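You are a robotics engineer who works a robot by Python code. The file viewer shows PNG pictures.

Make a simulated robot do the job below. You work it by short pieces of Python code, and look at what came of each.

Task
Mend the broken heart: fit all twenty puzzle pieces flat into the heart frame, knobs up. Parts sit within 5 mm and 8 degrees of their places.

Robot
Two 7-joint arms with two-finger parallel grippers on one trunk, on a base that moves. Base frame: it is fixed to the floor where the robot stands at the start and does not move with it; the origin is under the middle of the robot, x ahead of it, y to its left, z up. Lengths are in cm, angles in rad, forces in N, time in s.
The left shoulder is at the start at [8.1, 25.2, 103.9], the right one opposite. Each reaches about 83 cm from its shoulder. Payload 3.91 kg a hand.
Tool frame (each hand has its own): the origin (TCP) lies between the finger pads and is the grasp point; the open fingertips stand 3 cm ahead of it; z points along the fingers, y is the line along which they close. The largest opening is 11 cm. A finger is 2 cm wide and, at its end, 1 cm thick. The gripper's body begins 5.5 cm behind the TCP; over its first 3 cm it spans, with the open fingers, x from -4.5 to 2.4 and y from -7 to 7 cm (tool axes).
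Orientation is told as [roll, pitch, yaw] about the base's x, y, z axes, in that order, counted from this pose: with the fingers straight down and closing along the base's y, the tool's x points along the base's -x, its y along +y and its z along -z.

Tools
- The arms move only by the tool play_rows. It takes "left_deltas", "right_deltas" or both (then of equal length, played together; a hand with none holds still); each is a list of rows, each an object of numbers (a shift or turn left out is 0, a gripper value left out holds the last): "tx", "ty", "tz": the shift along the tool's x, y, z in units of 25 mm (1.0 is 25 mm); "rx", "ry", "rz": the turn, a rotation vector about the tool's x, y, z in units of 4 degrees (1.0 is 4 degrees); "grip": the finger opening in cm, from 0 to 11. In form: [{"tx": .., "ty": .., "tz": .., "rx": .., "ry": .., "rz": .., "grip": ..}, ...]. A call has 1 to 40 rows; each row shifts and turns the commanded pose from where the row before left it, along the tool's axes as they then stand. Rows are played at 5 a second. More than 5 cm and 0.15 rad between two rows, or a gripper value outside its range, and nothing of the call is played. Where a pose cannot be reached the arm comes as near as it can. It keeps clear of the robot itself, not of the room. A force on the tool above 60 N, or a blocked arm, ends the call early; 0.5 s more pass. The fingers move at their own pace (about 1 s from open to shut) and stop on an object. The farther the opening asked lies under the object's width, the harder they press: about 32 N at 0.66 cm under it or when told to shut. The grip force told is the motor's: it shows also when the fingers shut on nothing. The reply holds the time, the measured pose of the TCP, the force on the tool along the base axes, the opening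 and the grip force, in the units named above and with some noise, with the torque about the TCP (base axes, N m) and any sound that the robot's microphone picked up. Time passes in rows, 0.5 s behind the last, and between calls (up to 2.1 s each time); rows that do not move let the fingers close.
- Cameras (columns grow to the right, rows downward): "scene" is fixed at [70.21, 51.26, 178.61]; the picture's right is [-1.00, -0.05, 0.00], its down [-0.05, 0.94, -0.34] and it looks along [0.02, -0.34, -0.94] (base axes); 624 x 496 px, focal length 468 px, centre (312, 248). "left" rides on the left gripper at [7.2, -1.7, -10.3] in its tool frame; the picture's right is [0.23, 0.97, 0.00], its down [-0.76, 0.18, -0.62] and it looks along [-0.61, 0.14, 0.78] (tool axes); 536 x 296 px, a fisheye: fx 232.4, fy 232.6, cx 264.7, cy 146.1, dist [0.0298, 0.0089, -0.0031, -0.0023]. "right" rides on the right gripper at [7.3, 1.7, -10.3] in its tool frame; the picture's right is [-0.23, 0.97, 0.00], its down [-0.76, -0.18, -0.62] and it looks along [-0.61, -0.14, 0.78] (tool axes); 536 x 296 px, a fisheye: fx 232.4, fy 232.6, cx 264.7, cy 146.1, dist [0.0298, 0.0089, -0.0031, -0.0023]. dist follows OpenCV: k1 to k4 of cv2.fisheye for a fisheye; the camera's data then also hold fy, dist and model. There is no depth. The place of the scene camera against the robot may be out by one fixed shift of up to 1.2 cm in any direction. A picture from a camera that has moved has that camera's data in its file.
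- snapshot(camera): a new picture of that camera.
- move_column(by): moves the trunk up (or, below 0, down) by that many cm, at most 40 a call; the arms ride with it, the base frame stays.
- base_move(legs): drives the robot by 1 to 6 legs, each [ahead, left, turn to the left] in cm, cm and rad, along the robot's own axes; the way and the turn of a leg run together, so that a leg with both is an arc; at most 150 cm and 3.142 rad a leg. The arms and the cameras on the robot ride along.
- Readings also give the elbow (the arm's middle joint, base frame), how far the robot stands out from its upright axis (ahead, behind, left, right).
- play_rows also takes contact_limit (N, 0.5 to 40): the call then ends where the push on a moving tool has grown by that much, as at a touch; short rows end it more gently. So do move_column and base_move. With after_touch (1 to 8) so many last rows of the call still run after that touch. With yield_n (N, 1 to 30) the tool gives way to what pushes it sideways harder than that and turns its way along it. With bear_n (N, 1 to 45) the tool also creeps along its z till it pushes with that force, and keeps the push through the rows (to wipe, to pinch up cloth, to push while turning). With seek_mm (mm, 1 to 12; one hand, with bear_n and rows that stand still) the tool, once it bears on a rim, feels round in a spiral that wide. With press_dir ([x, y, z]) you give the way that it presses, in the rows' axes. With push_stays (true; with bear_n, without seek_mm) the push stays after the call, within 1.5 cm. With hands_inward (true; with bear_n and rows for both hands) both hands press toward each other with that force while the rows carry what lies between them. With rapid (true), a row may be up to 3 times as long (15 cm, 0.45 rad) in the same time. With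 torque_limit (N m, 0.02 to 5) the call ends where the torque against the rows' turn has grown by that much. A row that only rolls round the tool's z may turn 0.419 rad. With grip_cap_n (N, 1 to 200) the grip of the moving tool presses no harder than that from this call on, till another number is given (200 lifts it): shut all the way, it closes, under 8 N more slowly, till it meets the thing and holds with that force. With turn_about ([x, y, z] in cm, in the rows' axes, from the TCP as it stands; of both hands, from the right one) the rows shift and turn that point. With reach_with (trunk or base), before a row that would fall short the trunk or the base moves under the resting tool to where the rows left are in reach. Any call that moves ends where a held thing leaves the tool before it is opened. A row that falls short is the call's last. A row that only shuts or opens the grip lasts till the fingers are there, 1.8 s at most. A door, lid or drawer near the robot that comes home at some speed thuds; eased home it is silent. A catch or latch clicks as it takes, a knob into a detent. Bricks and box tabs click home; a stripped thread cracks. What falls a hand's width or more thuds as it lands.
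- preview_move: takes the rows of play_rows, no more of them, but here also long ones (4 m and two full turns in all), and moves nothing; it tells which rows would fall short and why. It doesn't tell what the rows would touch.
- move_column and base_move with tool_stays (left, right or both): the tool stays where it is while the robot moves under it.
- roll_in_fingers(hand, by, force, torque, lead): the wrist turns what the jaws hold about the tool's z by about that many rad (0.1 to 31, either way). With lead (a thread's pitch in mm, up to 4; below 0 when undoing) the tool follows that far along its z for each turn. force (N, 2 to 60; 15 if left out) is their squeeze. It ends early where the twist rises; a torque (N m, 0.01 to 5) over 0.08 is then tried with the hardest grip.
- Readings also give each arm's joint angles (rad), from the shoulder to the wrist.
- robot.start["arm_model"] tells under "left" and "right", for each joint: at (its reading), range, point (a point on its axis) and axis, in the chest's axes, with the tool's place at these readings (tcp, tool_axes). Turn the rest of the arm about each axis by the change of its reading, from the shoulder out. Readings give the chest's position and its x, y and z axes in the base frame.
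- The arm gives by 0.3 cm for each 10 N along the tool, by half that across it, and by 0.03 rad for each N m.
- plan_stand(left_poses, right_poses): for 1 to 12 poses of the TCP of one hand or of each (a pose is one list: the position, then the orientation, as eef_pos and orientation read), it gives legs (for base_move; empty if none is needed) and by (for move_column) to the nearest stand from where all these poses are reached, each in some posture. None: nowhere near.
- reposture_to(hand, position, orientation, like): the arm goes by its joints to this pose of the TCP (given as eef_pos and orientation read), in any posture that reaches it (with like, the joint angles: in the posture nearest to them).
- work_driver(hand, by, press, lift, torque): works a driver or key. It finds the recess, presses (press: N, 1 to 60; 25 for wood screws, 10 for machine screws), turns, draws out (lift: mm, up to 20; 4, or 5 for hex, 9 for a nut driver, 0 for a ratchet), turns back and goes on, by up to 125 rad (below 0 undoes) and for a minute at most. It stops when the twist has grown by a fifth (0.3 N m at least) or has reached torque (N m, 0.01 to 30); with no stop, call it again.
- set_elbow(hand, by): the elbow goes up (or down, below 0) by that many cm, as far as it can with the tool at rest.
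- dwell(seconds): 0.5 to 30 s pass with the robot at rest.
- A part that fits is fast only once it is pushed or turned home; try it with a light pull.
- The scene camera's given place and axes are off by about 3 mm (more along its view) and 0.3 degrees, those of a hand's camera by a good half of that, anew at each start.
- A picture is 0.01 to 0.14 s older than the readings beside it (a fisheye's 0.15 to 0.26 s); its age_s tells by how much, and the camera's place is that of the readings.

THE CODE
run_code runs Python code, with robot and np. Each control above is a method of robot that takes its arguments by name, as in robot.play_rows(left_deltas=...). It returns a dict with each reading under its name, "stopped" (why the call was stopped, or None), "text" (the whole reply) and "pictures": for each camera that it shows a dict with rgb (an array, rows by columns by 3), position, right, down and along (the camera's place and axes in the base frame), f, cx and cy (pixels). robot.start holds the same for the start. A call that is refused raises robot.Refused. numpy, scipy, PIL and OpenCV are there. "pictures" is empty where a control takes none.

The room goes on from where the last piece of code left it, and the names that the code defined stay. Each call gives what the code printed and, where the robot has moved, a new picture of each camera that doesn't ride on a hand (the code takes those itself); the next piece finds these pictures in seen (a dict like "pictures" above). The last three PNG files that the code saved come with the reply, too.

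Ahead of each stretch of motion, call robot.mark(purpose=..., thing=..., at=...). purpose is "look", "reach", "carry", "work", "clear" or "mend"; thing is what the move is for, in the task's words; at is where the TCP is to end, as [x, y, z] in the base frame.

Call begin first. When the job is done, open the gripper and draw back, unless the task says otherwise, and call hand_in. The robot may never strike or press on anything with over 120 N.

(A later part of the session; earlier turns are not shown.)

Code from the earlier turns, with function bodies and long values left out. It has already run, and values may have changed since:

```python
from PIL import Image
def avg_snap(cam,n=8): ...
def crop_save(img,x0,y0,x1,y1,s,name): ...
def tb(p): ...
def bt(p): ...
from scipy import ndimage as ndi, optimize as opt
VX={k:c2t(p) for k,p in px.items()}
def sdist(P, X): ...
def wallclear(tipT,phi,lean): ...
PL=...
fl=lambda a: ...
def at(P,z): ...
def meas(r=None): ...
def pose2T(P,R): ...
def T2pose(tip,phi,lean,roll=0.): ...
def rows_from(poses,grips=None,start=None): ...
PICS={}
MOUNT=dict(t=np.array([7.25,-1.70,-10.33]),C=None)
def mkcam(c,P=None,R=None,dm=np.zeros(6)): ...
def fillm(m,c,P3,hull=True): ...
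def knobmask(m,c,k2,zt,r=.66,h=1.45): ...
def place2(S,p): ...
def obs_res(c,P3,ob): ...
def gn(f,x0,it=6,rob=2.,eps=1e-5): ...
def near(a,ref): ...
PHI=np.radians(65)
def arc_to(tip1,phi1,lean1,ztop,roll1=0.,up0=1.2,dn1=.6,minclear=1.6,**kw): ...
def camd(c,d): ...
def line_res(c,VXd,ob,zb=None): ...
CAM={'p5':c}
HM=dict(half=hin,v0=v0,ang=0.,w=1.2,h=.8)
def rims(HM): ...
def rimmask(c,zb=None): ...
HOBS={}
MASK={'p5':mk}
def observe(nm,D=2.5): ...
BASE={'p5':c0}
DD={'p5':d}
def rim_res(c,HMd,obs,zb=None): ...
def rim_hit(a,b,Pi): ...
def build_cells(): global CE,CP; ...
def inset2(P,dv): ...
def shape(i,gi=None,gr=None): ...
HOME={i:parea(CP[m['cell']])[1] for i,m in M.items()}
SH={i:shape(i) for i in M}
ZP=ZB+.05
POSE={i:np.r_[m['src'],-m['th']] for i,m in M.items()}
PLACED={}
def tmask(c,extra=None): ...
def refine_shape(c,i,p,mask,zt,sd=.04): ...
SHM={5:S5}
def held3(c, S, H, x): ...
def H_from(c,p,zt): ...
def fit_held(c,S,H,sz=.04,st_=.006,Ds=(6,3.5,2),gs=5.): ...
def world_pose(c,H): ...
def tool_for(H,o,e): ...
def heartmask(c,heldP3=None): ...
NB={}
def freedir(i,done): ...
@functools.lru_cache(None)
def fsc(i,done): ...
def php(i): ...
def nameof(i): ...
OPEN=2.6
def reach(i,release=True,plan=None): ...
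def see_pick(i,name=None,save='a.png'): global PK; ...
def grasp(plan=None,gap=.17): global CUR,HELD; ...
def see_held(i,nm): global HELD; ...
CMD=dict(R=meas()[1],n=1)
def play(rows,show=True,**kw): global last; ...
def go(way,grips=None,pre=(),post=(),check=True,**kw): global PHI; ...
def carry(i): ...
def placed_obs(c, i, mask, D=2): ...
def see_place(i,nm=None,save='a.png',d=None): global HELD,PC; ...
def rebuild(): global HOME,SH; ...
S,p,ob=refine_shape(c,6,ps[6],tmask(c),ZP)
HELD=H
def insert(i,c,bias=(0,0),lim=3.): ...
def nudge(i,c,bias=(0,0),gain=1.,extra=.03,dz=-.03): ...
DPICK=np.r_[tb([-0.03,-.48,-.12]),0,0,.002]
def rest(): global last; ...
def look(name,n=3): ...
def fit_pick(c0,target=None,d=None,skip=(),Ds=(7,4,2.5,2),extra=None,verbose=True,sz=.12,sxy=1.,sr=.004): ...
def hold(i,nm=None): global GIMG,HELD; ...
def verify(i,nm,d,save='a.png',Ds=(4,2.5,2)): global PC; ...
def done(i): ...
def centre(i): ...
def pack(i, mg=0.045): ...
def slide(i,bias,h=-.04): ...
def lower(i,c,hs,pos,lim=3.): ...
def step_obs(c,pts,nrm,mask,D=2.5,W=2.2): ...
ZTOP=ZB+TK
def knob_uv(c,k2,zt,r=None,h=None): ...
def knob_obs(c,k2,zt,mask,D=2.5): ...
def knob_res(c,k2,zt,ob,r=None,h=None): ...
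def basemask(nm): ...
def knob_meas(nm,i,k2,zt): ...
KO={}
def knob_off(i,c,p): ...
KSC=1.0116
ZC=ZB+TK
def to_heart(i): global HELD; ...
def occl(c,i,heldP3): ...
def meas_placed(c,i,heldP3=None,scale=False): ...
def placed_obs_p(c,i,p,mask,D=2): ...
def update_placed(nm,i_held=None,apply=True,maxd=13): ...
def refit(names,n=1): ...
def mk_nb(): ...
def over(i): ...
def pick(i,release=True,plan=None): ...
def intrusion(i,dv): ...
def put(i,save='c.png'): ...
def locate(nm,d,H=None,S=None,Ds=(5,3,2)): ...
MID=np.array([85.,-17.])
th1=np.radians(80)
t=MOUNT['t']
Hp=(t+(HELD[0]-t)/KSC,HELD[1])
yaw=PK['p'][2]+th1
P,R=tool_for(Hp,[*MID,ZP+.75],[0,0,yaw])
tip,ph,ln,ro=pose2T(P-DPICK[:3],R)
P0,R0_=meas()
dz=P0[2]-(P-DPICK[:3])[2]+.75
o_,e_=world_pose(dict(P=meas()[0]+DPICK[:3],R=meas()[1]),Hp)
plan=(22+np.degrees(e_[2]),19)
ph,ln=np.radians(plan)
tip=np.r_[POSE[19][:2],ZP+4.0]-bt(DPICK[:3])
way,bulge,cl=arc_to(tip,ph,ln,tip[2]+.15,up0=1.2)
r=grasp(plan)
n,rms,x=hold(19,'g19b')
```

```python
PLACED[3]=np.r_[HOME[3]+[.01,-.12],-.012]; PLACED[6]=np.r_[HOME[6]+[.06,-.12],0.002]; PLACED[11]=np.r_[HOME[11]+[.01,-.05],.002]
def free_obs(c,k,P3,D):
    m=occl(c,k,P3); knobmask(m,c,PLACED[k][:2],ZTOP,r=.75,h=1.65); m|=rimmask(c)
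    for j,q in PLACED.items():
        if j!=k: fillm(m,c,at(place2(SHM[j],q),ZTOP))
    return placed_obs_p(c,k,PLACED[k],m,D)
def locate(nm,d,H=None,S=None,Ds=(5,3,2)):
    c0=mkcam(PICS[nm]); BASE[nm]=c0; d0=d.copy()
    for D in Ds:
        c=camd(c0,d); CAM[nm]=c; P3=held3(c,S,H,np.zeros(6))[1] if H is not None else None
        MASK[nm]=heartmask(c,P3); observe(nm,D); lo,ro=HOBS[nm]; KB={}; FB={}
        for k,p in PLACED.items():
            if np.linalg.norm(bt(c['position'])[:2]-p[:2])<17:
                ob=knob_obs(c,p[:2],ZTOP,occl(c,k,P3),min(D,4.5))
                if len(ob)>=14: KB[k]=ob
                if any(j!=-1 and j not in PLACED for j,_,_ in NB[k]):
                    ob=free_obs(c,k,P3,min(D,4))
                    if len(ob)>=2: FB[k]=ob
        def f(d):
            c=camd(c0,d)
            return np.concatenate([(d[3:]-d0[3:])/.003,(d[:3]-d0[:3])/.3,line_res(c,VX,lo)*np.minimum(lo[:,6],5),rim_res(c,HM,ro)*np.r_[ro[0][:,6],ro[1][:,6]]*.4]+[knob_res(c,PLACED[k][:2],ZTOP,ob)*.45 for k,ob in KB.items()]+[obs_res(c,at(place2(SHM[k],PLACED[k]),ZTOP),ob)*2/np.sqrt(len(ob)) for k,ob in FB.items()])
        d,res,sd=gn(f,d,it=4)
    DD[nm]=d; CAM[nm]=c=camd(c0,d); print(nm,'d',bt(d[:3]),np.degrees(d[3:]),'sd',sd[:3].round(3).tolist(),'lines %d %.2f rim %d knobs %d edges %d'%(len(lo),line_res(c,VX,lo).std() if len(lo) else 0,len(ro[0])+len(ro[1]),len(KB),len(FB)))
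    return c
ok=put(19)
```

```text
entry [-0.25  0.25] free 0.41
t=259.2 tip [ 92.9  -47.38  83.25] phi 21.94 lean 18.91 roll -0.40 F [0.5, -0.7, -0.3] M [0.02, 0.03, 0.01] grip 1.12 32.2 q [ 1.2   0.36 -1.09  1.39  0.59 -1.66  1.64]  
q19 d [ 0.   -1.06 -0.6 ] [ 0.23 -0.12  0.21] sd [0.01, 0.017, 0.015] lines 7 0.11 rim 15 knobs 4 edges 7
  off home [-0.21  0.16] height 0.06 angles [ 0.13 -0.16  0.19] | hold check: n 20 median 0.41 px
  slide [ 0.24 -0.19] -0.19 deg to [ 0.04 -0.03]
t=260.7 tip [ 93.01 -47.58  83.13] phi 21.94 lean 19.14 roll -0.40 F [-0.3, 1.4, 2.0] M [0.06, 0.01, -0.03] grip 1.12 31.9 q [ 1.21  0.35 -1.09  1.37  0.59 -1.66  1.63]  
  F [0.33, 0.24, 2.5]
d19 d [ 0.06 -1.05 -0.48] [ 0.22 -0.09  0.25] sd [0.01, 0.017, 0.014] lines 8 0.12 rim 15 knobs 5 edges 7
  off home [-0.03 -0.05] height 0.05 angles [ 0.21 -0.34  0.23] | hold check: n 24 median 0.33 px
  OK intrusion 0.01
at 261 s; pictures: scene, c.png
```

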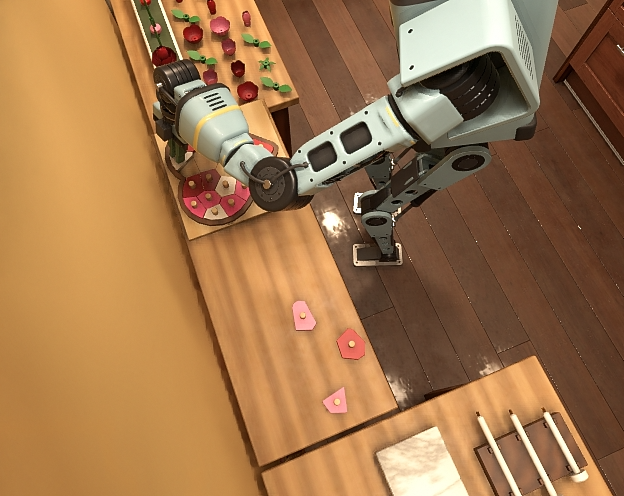

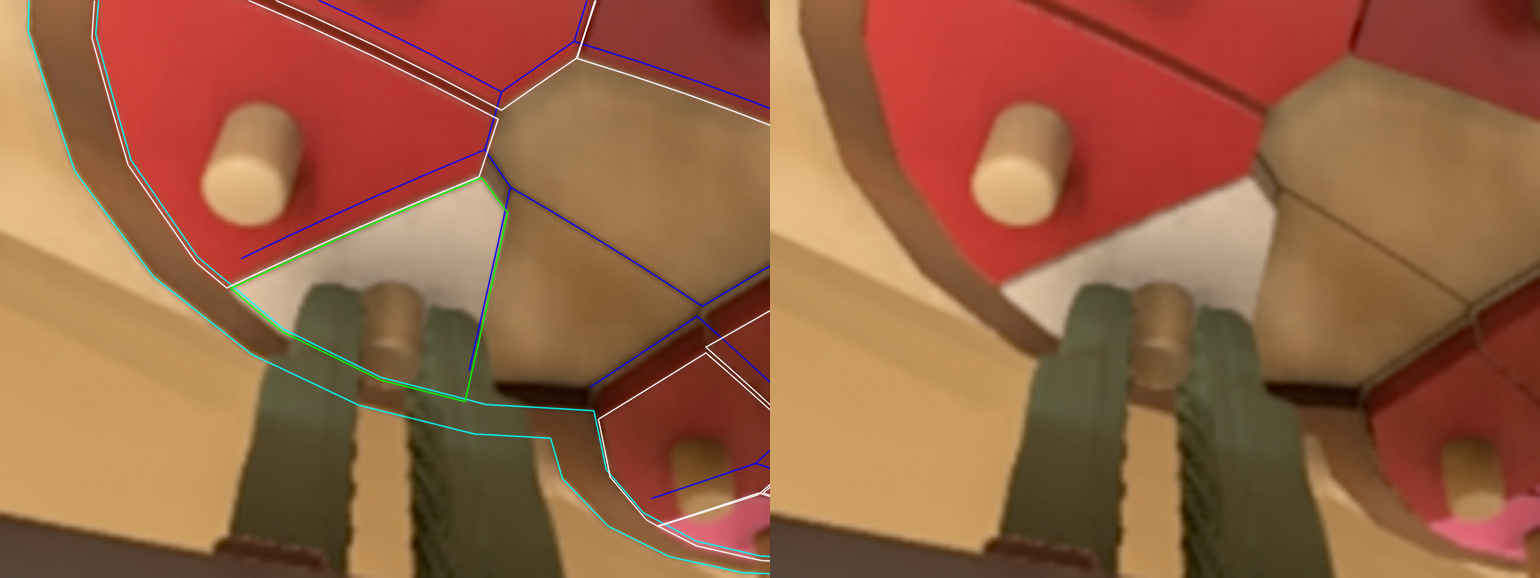

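```python
done(19)
pick(17); over(17); ok=put(17)
```

```text
t=266.3 tip [79.64 16.36 84.6 ] phi -11.81 lean 14.09 roll -0.23 F [0.1, -0.3, 0.1] M [0.03, -0.03, 0.03] grip 2.56 0.1 q [ 0.95  1.95 -1.64  1.65  2.14 -0.42 -0.45]  
   off target [0.12 0.02 0.13]
rows 20 bulge 0.0 wall 3.3
  cam d [-0.27 -0.31 -0.13] [0.03 0.05 0.22] sd z 0.060 9:n16 g0.069 r0.06|12:n14 g0.080 r0.13|17:n22 g0.036 r0.24
target 17 n 23 rms 0.08 dp [-0.04 -0.05] -0.54 max dshape 0.124 tip [79.39 16.03 84.47]
  knob offset [-0.01  0.03]
t=268.4 tip [79.89 16.14 81.79] phi -12.09 lean 14.09 roll -0.06 F [-0.3, 0.9, 0.1] M [0.04, -0.02, 0.0] grip 1.13 31.6 q [ 0.96  1.88 -1.69  1.61  2.15 -0.37 -0.47]  
mean F [-0.01, 0.16, 0.35]
  cam d [-0.34 -0.34 -0.16] [0.06 0.07 0.19] sd z 0.042 9:n16 g0.072 r0.12|12:n22 g0.075 r0.20
  held [ 0.49 -0.01  3.48] planned [0.56 0.   3.67] change [-0.12 -0.01  0.12] [ 0.69  0.01 -0.01] n 22 rms 0.29
t=272.6 tip [ 91.66 -44.25  84.7 ] phi 7.27 lean 13.98 roll -0.06 F [-0.3, 0.5, 1.2] M [-0.01, -0.04, 0.02] grip 1.13 31.8 q [ 1.13  0.47 -0.97  1.56  0.68 -1.68  1.35]  
   off target [-0.02  0.16  0.15]
rows 19 bulge 0.0 wall 4.4
p17 d [-0.07 -1.09 -0.57] [ 0.18 -0.11  0.13] sd [0.009, 0.013, 0.01] lines 10 0.07 rim 29 knobs 8 edges 6
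  off home [-0.19 -0.07] height 1.74 angles [ 0.05 -0.13 -0.39] | hold check: n 22 median 0.20 px
  laid p17 0:(-0.08,0.11,-0.0)k20 e1 3:(0.02,-0.12,-0.8)k0 e17 8:(-0.03,0.09,0.9)k19 e10 11:(0.00,-0.06,0.4)k20 e2 13:(0.03,0.15,-0.2)k20 e15 19:(0.01,-0.09,-0.3)k20 e2
  entry [-0.56 -0.17] free 0.22
t=275.1 tip [ 91.14 -44.46  83.  ] phi 7.79 lean 13.92 roll 0.06 F [1.3, -0.2, -0.1] M [0.0, -0.02, 0.04] grip 1.13 32.3 q [ 1.1   0.46 -0.98  1.55  0.65 -1.66  1.36] STOP: stopped in row 6 (left hand): the force on the tool changed by as much as was asked; the commanded pose now lies on the row's line, as far along as the tool got 
q17 d [ 0.   -0.95 -0.55] [ 0.19 -0.31  0.07] sd [0.008, 0.014, 0.01] lines 2 0.01 rim 26 knobs 8 edges 7
  off home [-0.63 -0.16] height 0.05 angles [ 0.05 -0.14  0.09] | hold check: n 22 median 0.20 px
  slide [0.68 0.17] -0.09 deg to [0.05 0.01]
t=276.5 tip [ 91.9  -44.42  82.84] phi 7.73 lean 13.81 roll 0.00 F [-1.3, 0.0, -0.2] M [-0.01, 0.08, 0.0] grip 1.13 31.8 q [ 1.12  0.46 -0.97  1.52  0.66 -1.65  1.34]  
  F [-1.9, -0.64, -0.44]
d17 d [-0.04 -0.9  -0.34] [ 0.21 -0.12  0.07] sd [0.008, 0.015, 0.009] lines 2 0.02 rim 26 knobs 8 edges 7
  off home [ 0.1  -0.07] height 0.10 angles [ 0.06 -0.04  0.07] | hold check: n 22 median 0.14 px
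  OK intrusion -0.10
at 277 s; pictures: scene, a.png, b.png, c.png
```

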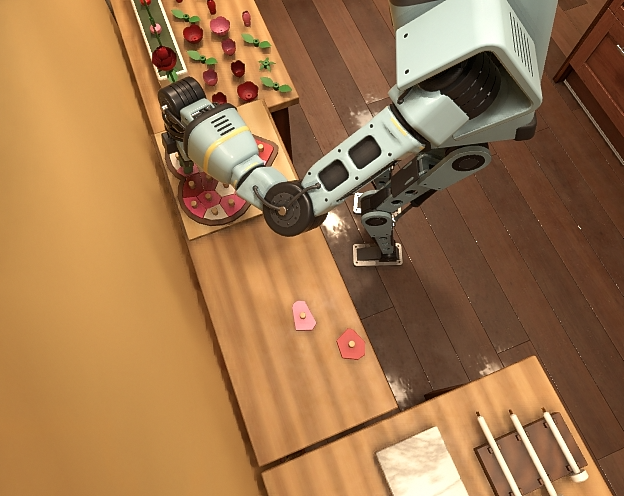

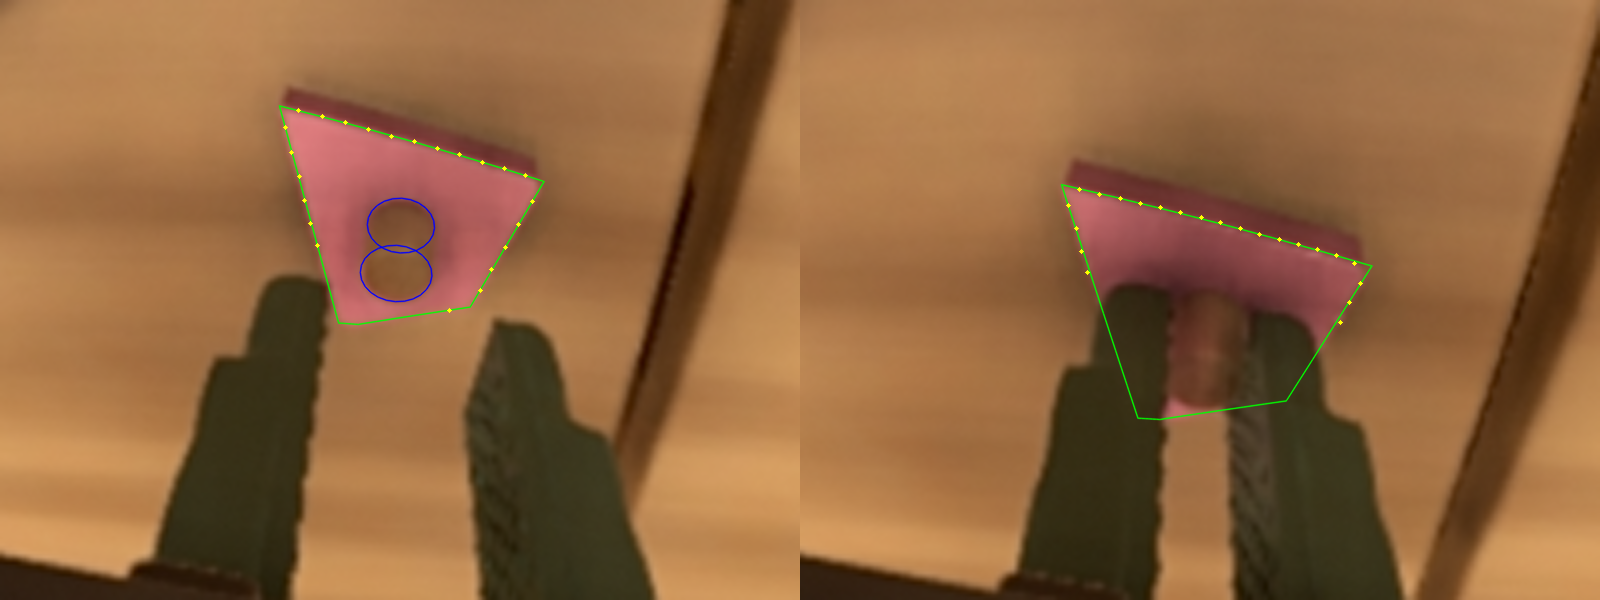

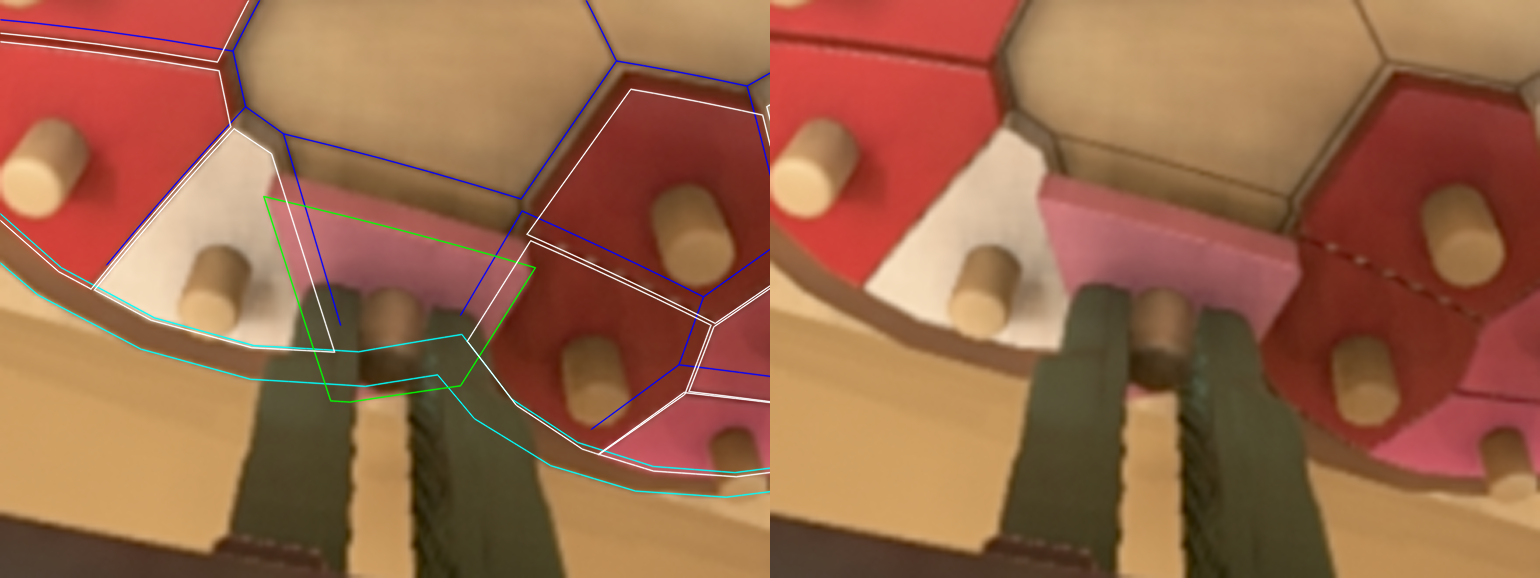

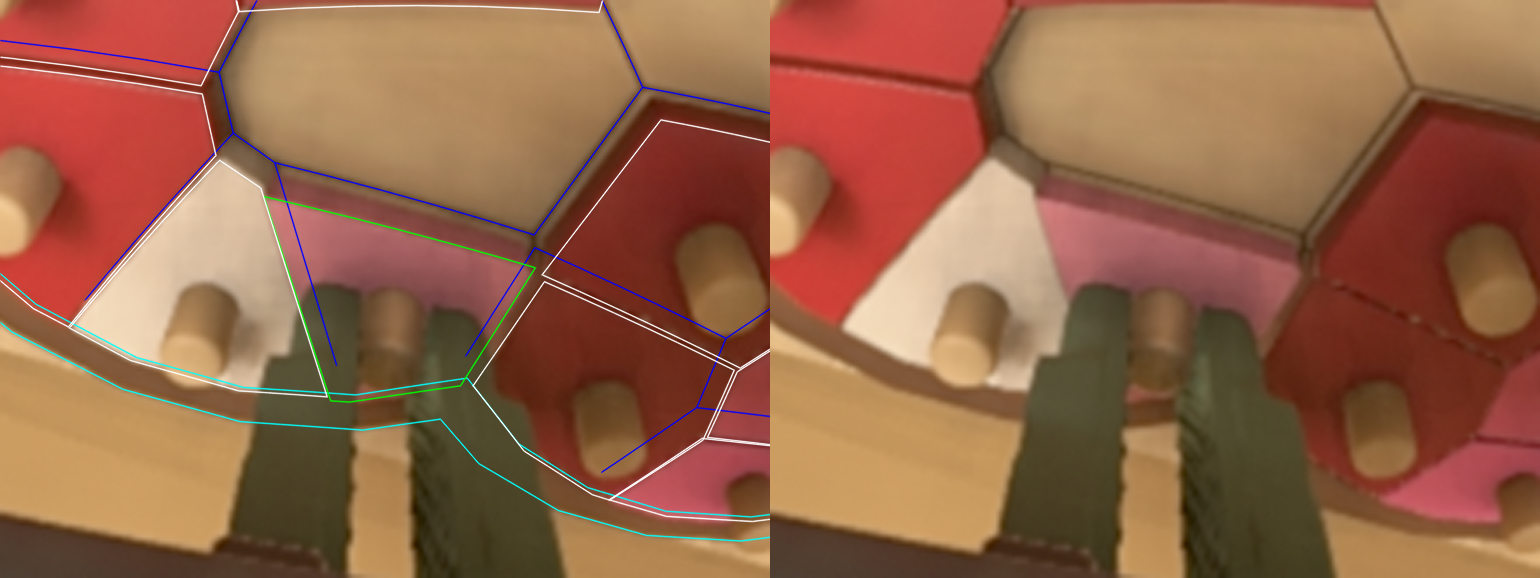

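```python
done(17)
def gaps(i,q):
    P=place2(SHM[i]/KSC,np.r_[HOME[i]+q[:2],q[2]]); out=[]
    for e,(k,n,L_) in enumerate(NB[i]):
        if k in PLACED:
            Q=place2(SHM[k]/KSC,PLACED[k]); A,B=P[e],P[(e+1)%len(P)]
            out.append((k,float(sdist(Q,np.array([A+(B-A)*t for t in (.03,.5,.97)])).min())))
    return out
def best_fit(i):
    r=opt.minimize(lambda q:np.log(np.exp(-np.array([g_ for k,g_ in gaps(i,q*[1,1,.3])])/.02).sum())*.02+.3*q[2]**2,np.zeros(3)+1e-3,method='Nelder-Mead',options=dict(initial_simplex=np.r_[np.zeros((1,3)),np.eye(3)*.05]))
    q=r.x*[1,1,.3]; print('  best',q[:2],'%.2f deg'%np.degrees(q[2]),[(int(k),round(g_,2)) for k,g_ in gaps(i,q)]); return q
pick(9); over(9); qb=best_fit(9)
```

```text
t=280.9 tip [79.59 -1.83 84.37] phi -7.80 lean 0.11 roll 0.00 F [0.2, 0.8, 0.3] M [0.01, 0.06, 0.03] grip 2.55 0.0 q [ 0.49  1.82 -0.95  2.02  1.47 -0.79  0.64]  
   off target [ 0.06  0.35 -0.1 ]
rows 15 bulge 0.0 wall 4.2
  cam d [-0.16 -0.52 -0.15] [-0.15 -0.12  0.16] sd z 0.049 9:n23 g0.082 r0.08|12:n21 g0.074 r0.19
target 9 n 23 rms 0.05 dp [-0.02  0.  ] -0.10 max dshape 0.017 tip [79.42 -2.38 84.23]
  knob offset [ 0.   -0.01]
t=282.9 tip [79.6  -2.37 81.62] phi -8.37 lean 0.11 roll -0.17 F [0.0, 0.7, -0.7] M [0.0, 0.04, 0.01] grip 1.2 31.6 q [ 0.47  1.74 -0.95  1.98  1.4  -0.79  0.66]  
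mean F [-0.09, -0.12, -0.1]
  cam d [-0.22 -0.49 -0.11] [-0.15 -0.07  0.17] sd z 0.048 12:n26 g0.088 r0.15
  held [-0.03  0.    3.53] planned [0.   0.   3.56] change [-0.01 -0.23  0.03] [ 0.06 -0.04 -0.  ] n 30 rms 0.19
t=286.5 tip [ 87.67 -45.52  84.58] phi 8.19 lean 0.23 roll -0.06 F [-0.7, -0.4, -0.7] M [0.0, 0.02, 0.0] grip 1.2 31.5 q [ 1.13  0.44 -0.91  1.52  0.88 -1.76  1.35]  
   off target [-0.03 -0.27  0.04]
rows 15 bulge 0.0 wall 5.1
p9 d [ 0.09 -0.92 -0.46] [ 0.15 -0.06  0.17] sd [0.02, 0.016, 0.011] lines 0 0.00 rim 33 knobs 7 edges 6
  off home [ 0.06 -0.29] height 1.74 angles [ 0.36 -0.17  0.13] | hold check: n 30 median 0.11 px
  laid p9 6:(0.10,-0.09,0.6)k0 e10 18:(-0.03,-0.22,1.1)k16 e8 2:(-0.06,-0.12,0.1)k20 e0 3:(-0.02,-0.09,-1.1)k13 e22 8:(-0.04,0.08,1.1)k20 e8 11:(-0.00,-0.05,0.4)k20 e0 13:(0.04,0.12,-0.5)k20 e6
  best [-0.04  0.04] -0.66 deg [(3, 0.22), (2, 0.3), (11, 0.26), (19, 0.25), (17, 0.23), (13, 0.22)]
at 287 s; pictures: scene, a.png, b.png
```

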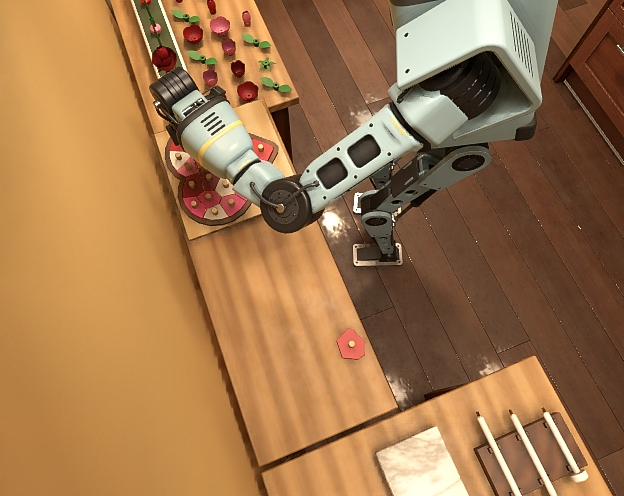

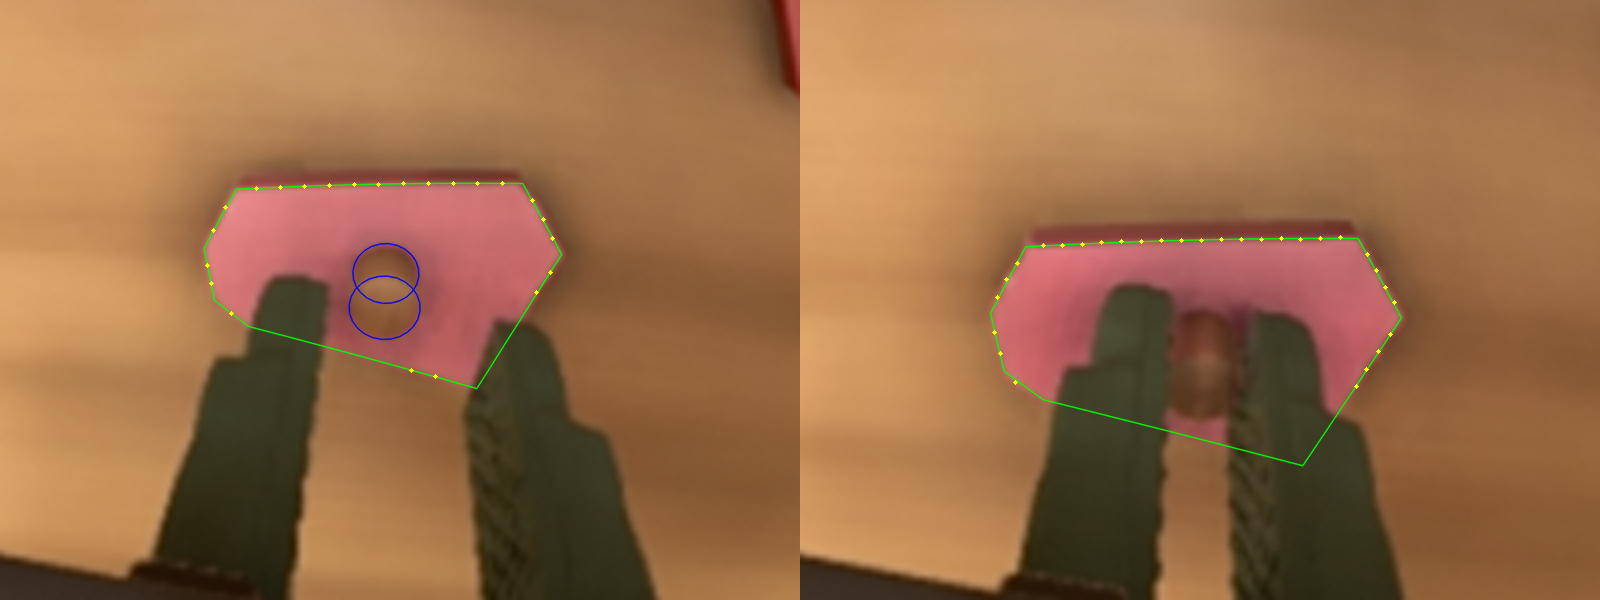

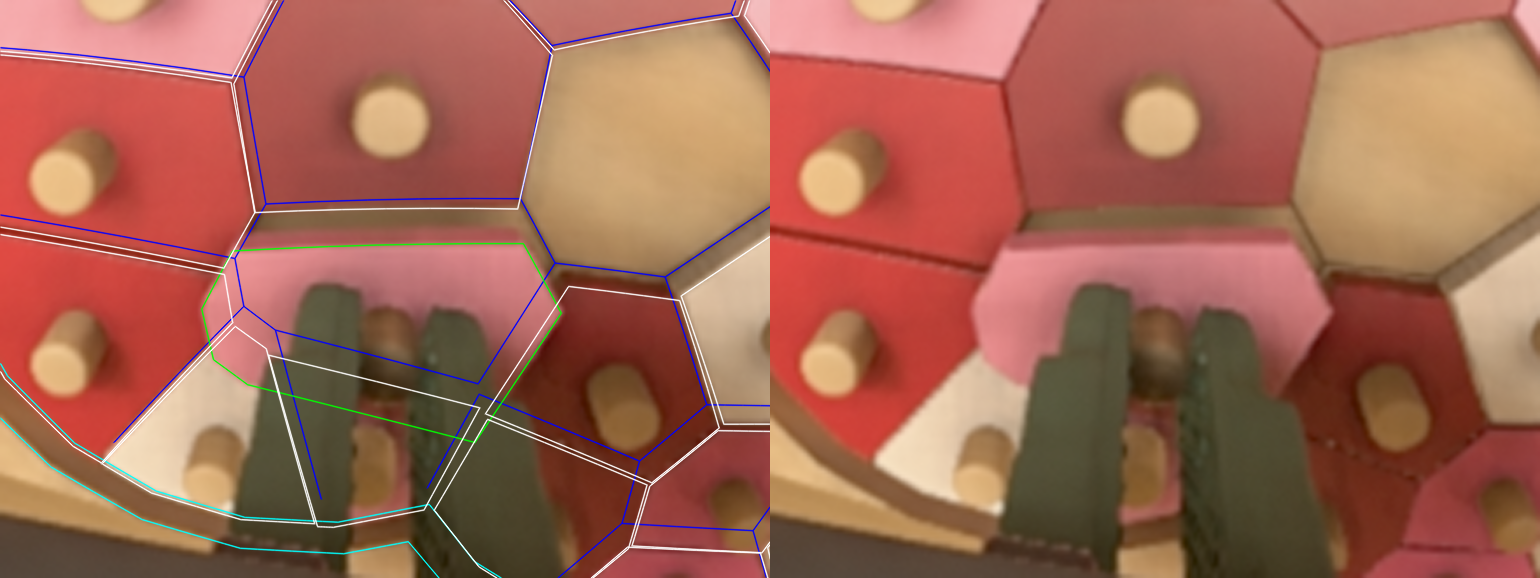

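```python
def lowq(i,c,hs,q,lim=2.5):
    o_,e_=world_pose(c,HELD)
    poses=[tool_for(HELD,[*(HOME[i]+q[:2]),ZC+h],[e_[0]*.5,e_[1]*.5,q[2]]) for h in hs if h<o_[2]-ZC-.03]
    return play(rows_from(poses,start=(c['P'],c['R'])),contact_limit=lim)
def put_closed(i,q,save='c.png'):
    h0=PC['o'][2]-ZC; r=lowq(i,PC['c'],[(h0+1.15)/2,1.15],q); rest(); verify(i,'q%d'%i,DD[PC['nm']],save=None,Ds=(4,2.5,2))
    assert not r['stopped']
    r=lowq(i,PC['c'],[.97,.8,.6,.36,.18,.06,-.05,-.16],q)
    rest(); verify(i,'d%d'%i,DD[PC['nm']],save=save,Ds=(4,2.5,2))
    print('  gaps',[(int(k),round(g_,2)) for k,g_ in gaps(i,np.r_[PC['o'][:2]-HOME[i],PC['e'][2]])],'intrusion %.2f'%intrusion(i,PC['o'][:2]-HOME[i]))
put_closed(9,np.r_[-.02,.01,np.radians(-.4)])
```

```text
t=287.9 tip [ 87.61 -45.01  84.02] phi 7.61 lean -0.00 roll -0.69 F [0.5, -0.1, 0.0] M [0.0, -0.04, -0.03] grip 1.2 31.7 q [ 1.11  0.45 -0.91  1.52  0.88 -1.74  1.34]  
q9 d [ 0.08 -0.96 -0.4 ] [ 0.27 -0.    0.18] sd [0.017, 0.015, 0.011] lines 0 0.00 rim 32 knobs 8 edges 6
  off home [-0.02  0.17] height 1.22 angles [-0.16 -0.03 -0.43] | hold check: n 30 median 0.12 px
t=290.5 tip [ 87.71 -45.09  82.81] phi 7.73 lean -0.06 roll -0.63 F [-0.5, 0.4, -0.6] M [-0.03, -0.01, -0.01] grip 1.2 32.0 q [ 1.1   0.44 -0.92  1.5   0.87 -1.72  1.33] STOP: stopped in row 8 (left hand): the force on the tool changed by as much as was asked; the commanded pose now lies on the row's line, as far along as the tool got 
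d9 d [-0.01 -1.   -0.41] [ 0.28 -0.04  0.11] sd [0.015, 0.014, 0.01] lines 0 0.00 rim 30 knobs 9 edges 6
  off home [-0.02  0.04] height 0.01 angles [-0.12 -0.   -0.38] | hold check: n 30 median 0.13 px
  gaps [(3, 0.22), (2, 0.31), (11, 0.25), (19, 0.23), (17, 0.22), (13, 0.23)] intrusion 0.04
at 291 s; pictures: scene, c.png
```

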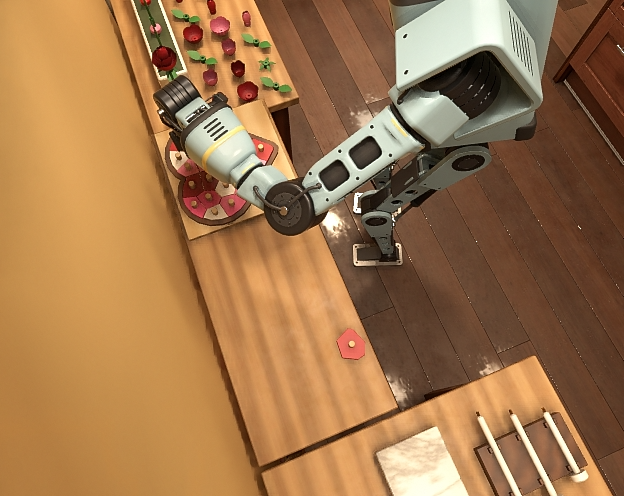

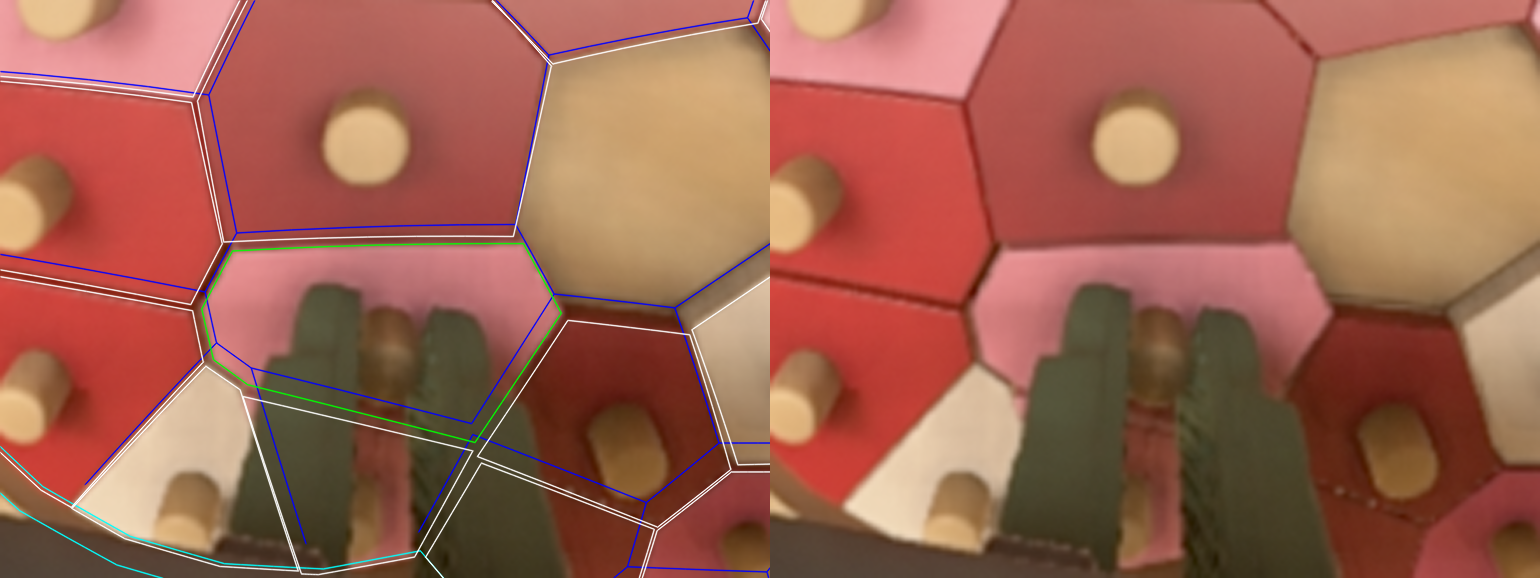

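```python
SHM[12]=SH[12]*KSC
for off in ((-.02,.04),(.08,-.07)):
    PLACED[9]=np.r_[HOME[9]+off,PC['e'][2]]; best_fit(12)
del PLACED[9]
print({int(k):(PLACED[k][:2]-HOME[k]).round(2).tolist() for k in PLACED})
```

```text
best [0.02 0.04] 0.81 deg [(0, 0.26), (18, 0.12), (6, 0.18), (3, 0.23), (9, 0.12), (13, 0.18), (8, 0.14)]
  best [ 0.07 -0.02] 0.33 deg [(0, 0.33), (18, 0.17), (6, 0.18), (3, 0.17), (9, 0.19), (13, 0.18), (8, 0.18)]
{5: [-0.01, -0.06], 6: [0.1, -0.09], 18: [-0.03, -0.22], 0: [-0.08, 0.11], 4: [0.04, -0.13], 14: [-0.05, 0.07], 7: [-0.06, -0.1], 2: [-0.06, -0.12], 16: [-0.12, 0.02], 15: [0.03, -0.01], 3: [-0.02, -0.09], 10: [0.09, 0.07], 8: [-0.04, 0.08], 11: [-0.0, -0.05], 1: [0.05, 0.1], 13: [0.04, 0.12], 19: [0.01, -0.09], 17: [0.1, -0.07]}
at 291 s; pictures: none, as the robot has not moved
```

```python
slide(9,np.array([.08,-.08])); _=verify(9,'e9',DD['d9'],save=None,Ds=(4,2.5,2))
assert abs(PC['o'][2]-ZC)<.15 and np.linalg.norm(PC['o'][:2]-HOME[9])<.25
done(9); best_fit(12)
pick(12); over(12); qb=best_fit(12)
```

```text
slide [ 0.1  -0.12] 0.38 deg to [ 0.08 -0.08]
t=291.6 tip [ 87.66 -45.44  82.83] phi 7.79 lean -0.00 roll -0.46 F [-0.6, 1.5, 2.2] M [0.06, 0.06, 0.02] grip 1.2 31.8 q [ 1.1   0.44 -0.92  1.49  0.87 -1.72  1.32]  
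  F [-0.87, 0.15, 2.12]
e9 d [ 0.09 -0.81 -0.43] [ 0.25 -0.13  0.2 ] sd [0.015, 0.013, 0.011] lines 0 0.00 rim 29 knobs 9 edges 6
  off home [ 0.05 -0.12] height -0.01 angles [ 0.1  -0.03 -0.41] | hold check: n 30 median 0.27 px
  best [ 0.07 -0.02] 0.33 deg [(0, 0.33), (18, 0.17), (6, 0.18), (3, 0.17), (9, 0.2), (13, 0.18), (8, 0.18)]
t=296.5 tip [72.47  7.25 84.63] phi 74.77 lean -0.06 roll 0.06 F [0.0, 0.3, -0.4] M [-0.03, -0.04, -0.01] grip 2.56 0.0 q [ 0.39  2.03 -1.24  2.02  1.7  -0.4   1.75]  
   off target [0.14 0.18 0.16]
rows 17 bulge 0.0 wall 5.1
  cam d [-0.17 -0.53 -0.19] [0.1  0.09 0.11] sd z 0.073 12:n24 g0.069 r0.19
target 12 n 24 rms 0.11 dp [ 0.01 -0.  ] 0.54 max dshape 0.035 tip [72.29  6.71 84.44]
  knob offset [-0.06  0.02]
t=298.5 tip [72.41  6.98 81.68] phi 75.28 lean -0.00 roll -0.40 F [-0.9, -0.5, 1.2] M [0.0, 0.04, 0.03] grip 1.16 31.9 q [ 0.34  1.95 -1.22  1.98  1.58 -0.37  1.87]  
mean F [0.12, -0.11, 0.1]
  cam d [-0.17 -0.53 -0.19] [0.1  0.09 0.11] sd z 0.000 
  held [-0.11  0.01  3.54] planned [0.   0.   3.56] change [0.02 0.04 0.  ] [-0.03 -0.06 -0.09] n 28 rms 0.18
t=303.4 tip [ 82.8  -41.34  84.56] phi -63.49 lean 0.11 roll -0.11 F [0.0, -0.3, -1.0] M [0.04, 0.01, 0.01] grip 1.16 32.4 q [ 1.05  0.6  -0.95  1.8   0.95 -1.76  0.24]  
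   off target [ 0.14 -0.29  0.01]
rows 22 bulge 0.0 wall 9.2
p12 d [ 0.   -0.67 -0.4 ] [-0.17 -0.13  0.2 ] sd [0.017, 0.019, 0.012] lines 0 0.00 rim 33 knobs 11 edges 0
  off home [0.03 0.07] height 1.69 angles [-0.24 -0.23  0.17] | hold check: n 22 median 0.44 px
  laid p12 5:(0.00,-0.07,0.0)k20 e0 6:(0.04,-0.12,0.6)k20 e0 18:(-0.03,-0.17,1.1)k19 e0 0:(-0.02,0.06,-0.0)k14 e0 14:(-0.06,0.05,-0.1)k18 e0 16:(-0.06,0.03,-1.1)k19 e0 10:(0.08,0.08,-0.0)k20 e0 8:(-0.04,0.04,1.1)k12 e0 13:(0.02,0.09,-0.5)k16 e0
  best [ 0.04 -0.05] 0.47 deg [(0, 0.28), (18, 0.16), (6, 0.2), (3, 0.15), (9, 0.21), (13, 0.18), (8, 0.16)]
at 304 s; pictures: scene, a.png, b.png
```

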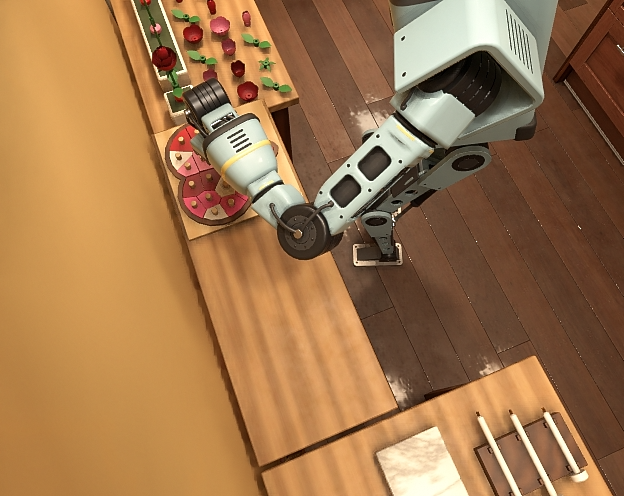

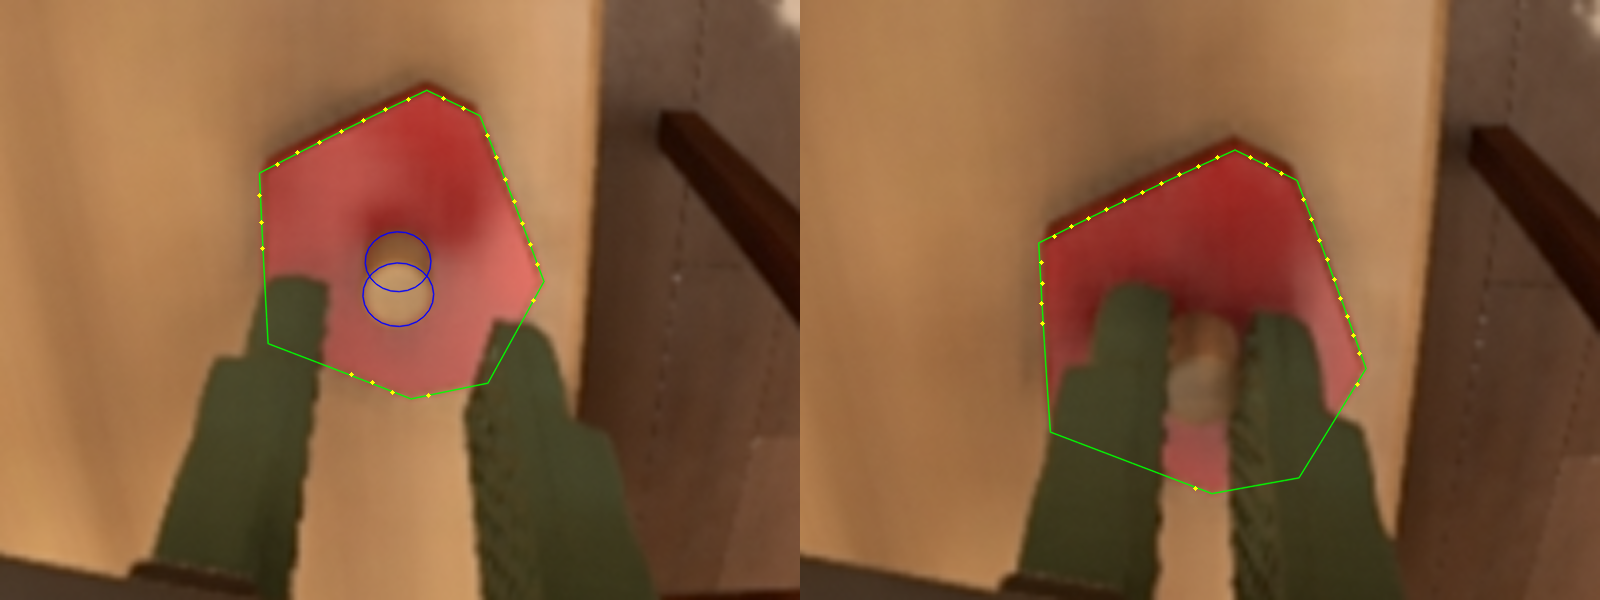

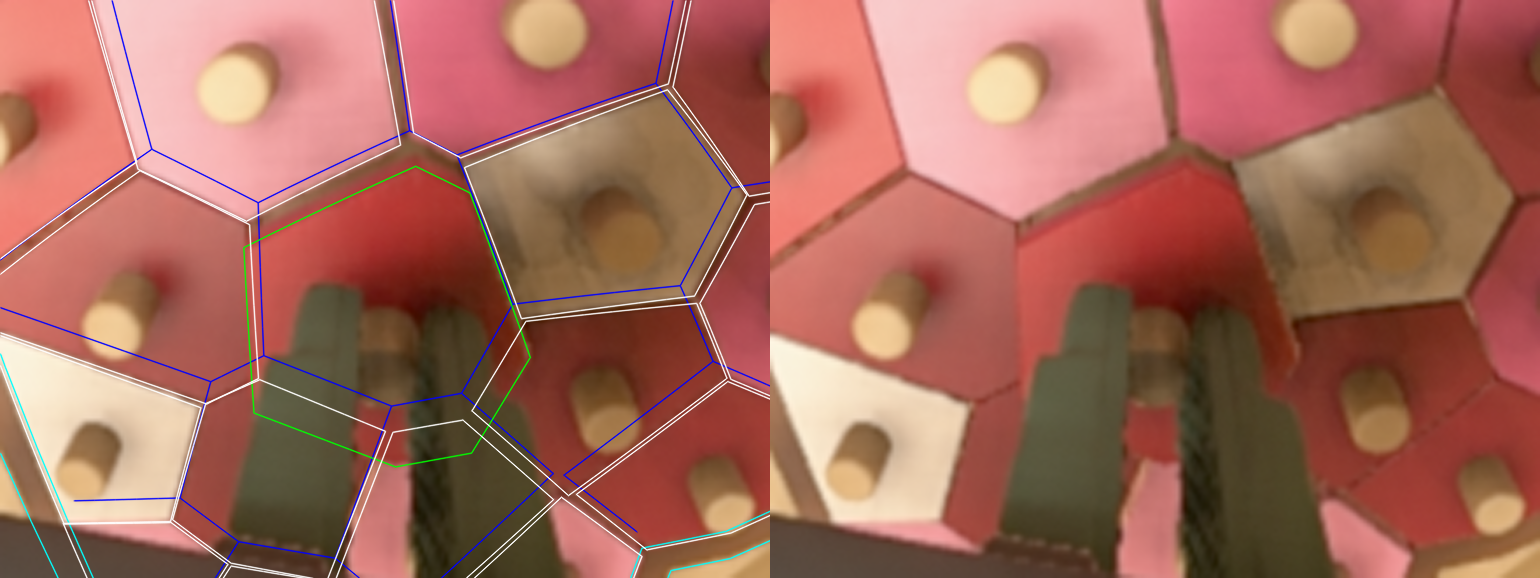

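```python
q=np.r_[.05,-.035,np.radians(.4)]
print(qb)
put_closed(12,q)
```

```text
[ 0.04 -0.05  0.01]
t=304.8 tip [ 82.68 -41.22  83.96] phi -63.49 lean 0.11 roll -0.23 F [0.5, -0.1, -0.1] M [0.04, 0.01, -0.01] grip 1.16 31.6 q [ 1.04  0.6  -0.96  1.79  0.94 -1.75  0.24]  
q12 d [ 0.07 -0.81 -0.44] [-0.18 -0.18  0.2 ] sd [0.019, 0.019, 0.012] lines 0 0.00 rim 31 knobs 9 edges 0
  off home [ 0.09 -0.1 ] height 1.12 angles [-0.26 -0.26  0.17] | hold check: n 24 median 0.47 px
t=307.6 tip [ 82.71 -41.22  82.82] phi -63.20 lean -0.06 roll -0.46 F [-0.2, -0.5, 1.1] M [-0.03, -0.03, -0.03] grip 1.16 32.0 q [ 1.03  0.59 -0.96  1.77  0.93 -1.73  0.23] STOP: stopped in row 8 (left hand): the force on the tool changed by as much as was asked; the commanded pose now lies on the row's line, as far along as the tool got 
d12 d [-0.03 -0.69 -0.4 ] [-0.16 -0.12  0.22] sd [0.015, 0.015, 0.011] lines 0 0.00 rim 31 knobs 11 edges 0
  off home [0.02 0.02] height 0.02 angles [-0.16  0.06  0.48] | hold check: n 28 median 1.00 px
  gaps [(0, 0.21), (18, 0.12), (6, 0.22), (3, 0.22), (9, 0.26), (13, 0.17), (8, 0.11)] intrusion 0.00
at 308 s; pictures: scene, c.png
```

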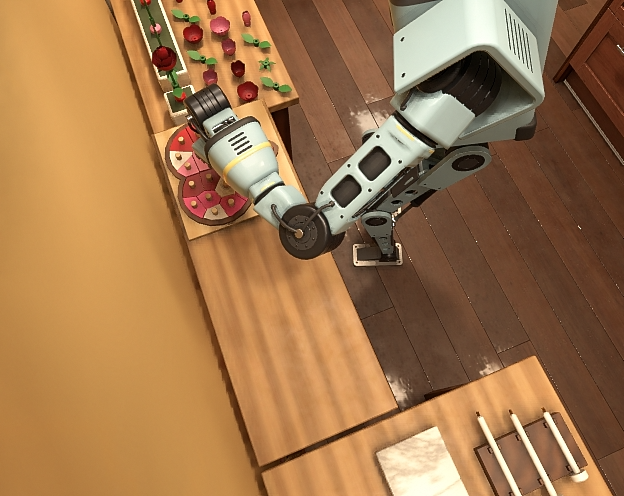

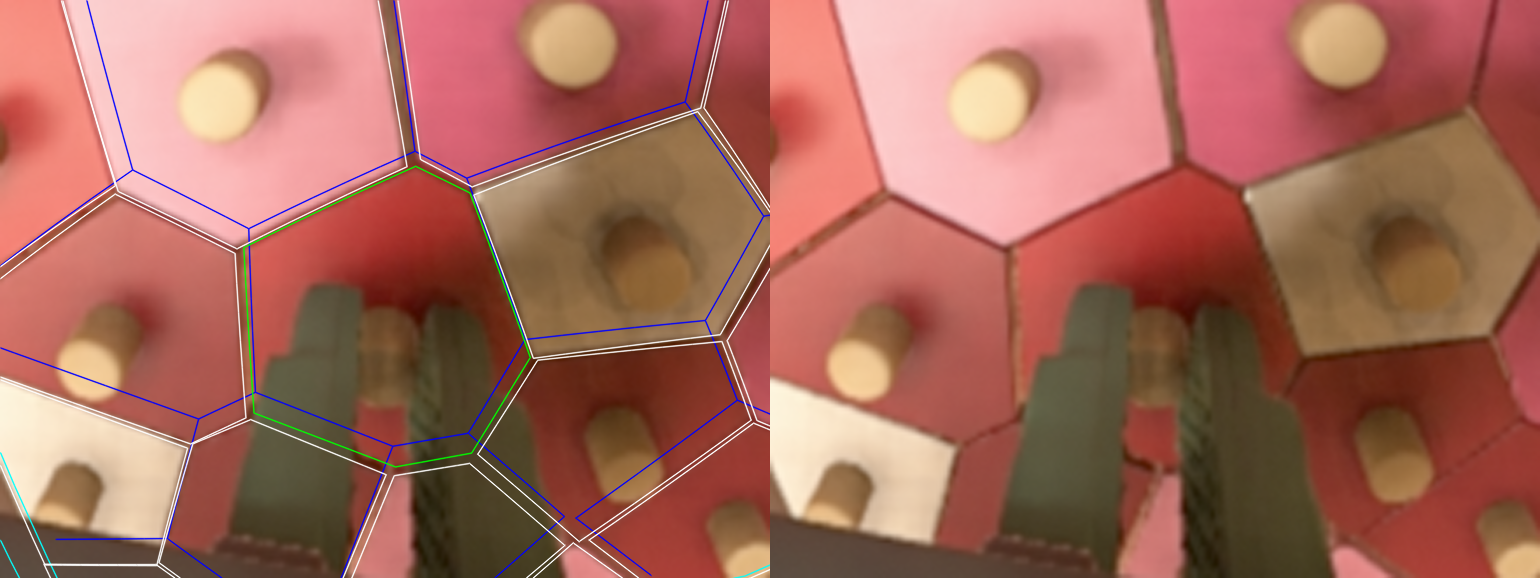

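```python
print(tb(np.array([73.,-15,97])))
```

```text
[72.59 16.88 97.  ]
at 308 s; pictures: none, as the robot has not moved
```

```python
done(12)
tip=np.array([72.,-15,96.]); 
t0,p0,l0,r0=pose2T(*meas()); p0=near(p0,PHI)
way,bul,cl=arc_to(tip,p0+np.radians(15),0.,96.5,up0=2.5)
print(len(way),bul,cl); 
for w in way[:8]: print(np.round(w[0],2),np.degrees(w[1]).round(1))
rows=rows_from([T2pose(*w) for w in way],None,start=(meas()[0],CMD['R']))
tx=robot.preview_move(left_deltas=rows)['text']; print(tx)
assert 'every row is in reach' in tx
robot.mark(purpose='clear',thing=nameof(12),at=[float(x) for x in T2pose(*way[-1])[0]])
play([{'grip':OPEN}])
go(way)
S=avg_snap('scene',8)
crop_save(S['rgb'],150,100,310,245,7,'a.png')
```

```text
12 0.0 9.199294909908929
[ 82.71 -41.22  83.89] -63.2
[ 82.71 -41.22  86.13] -63.2
[ 82.32 -40.25  89.3 ] -62.6
[ 81.28 -37.72  92.2 ] -61.2
[ 80.09 -34.8   94.61] -59.5
[ 78.71 -31.42  96.18] -57.6
[ 77.21 -27.75  96.5 ] -55.5
[ 75.7  -24.06  96.5 ] -53.4
left hand would fall short: row 11 (row 11: joint 4 at its end (1 is at the shoulder); short by 1.7 cm and 0.017 rad; the last pose is in reach with the trunk moved by -20.0 cm; with reach_with the robot looks for a place from which the rows are in reach)
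Traceback (most recent call last):
  File "code85", line 9, in <module>
    assert 'every row is in reach' in tx
           ^^^^^^^^^^^^^^^^^^^^^^^^^^^^^
AssertionError
at 308 s; pictures: scene
```

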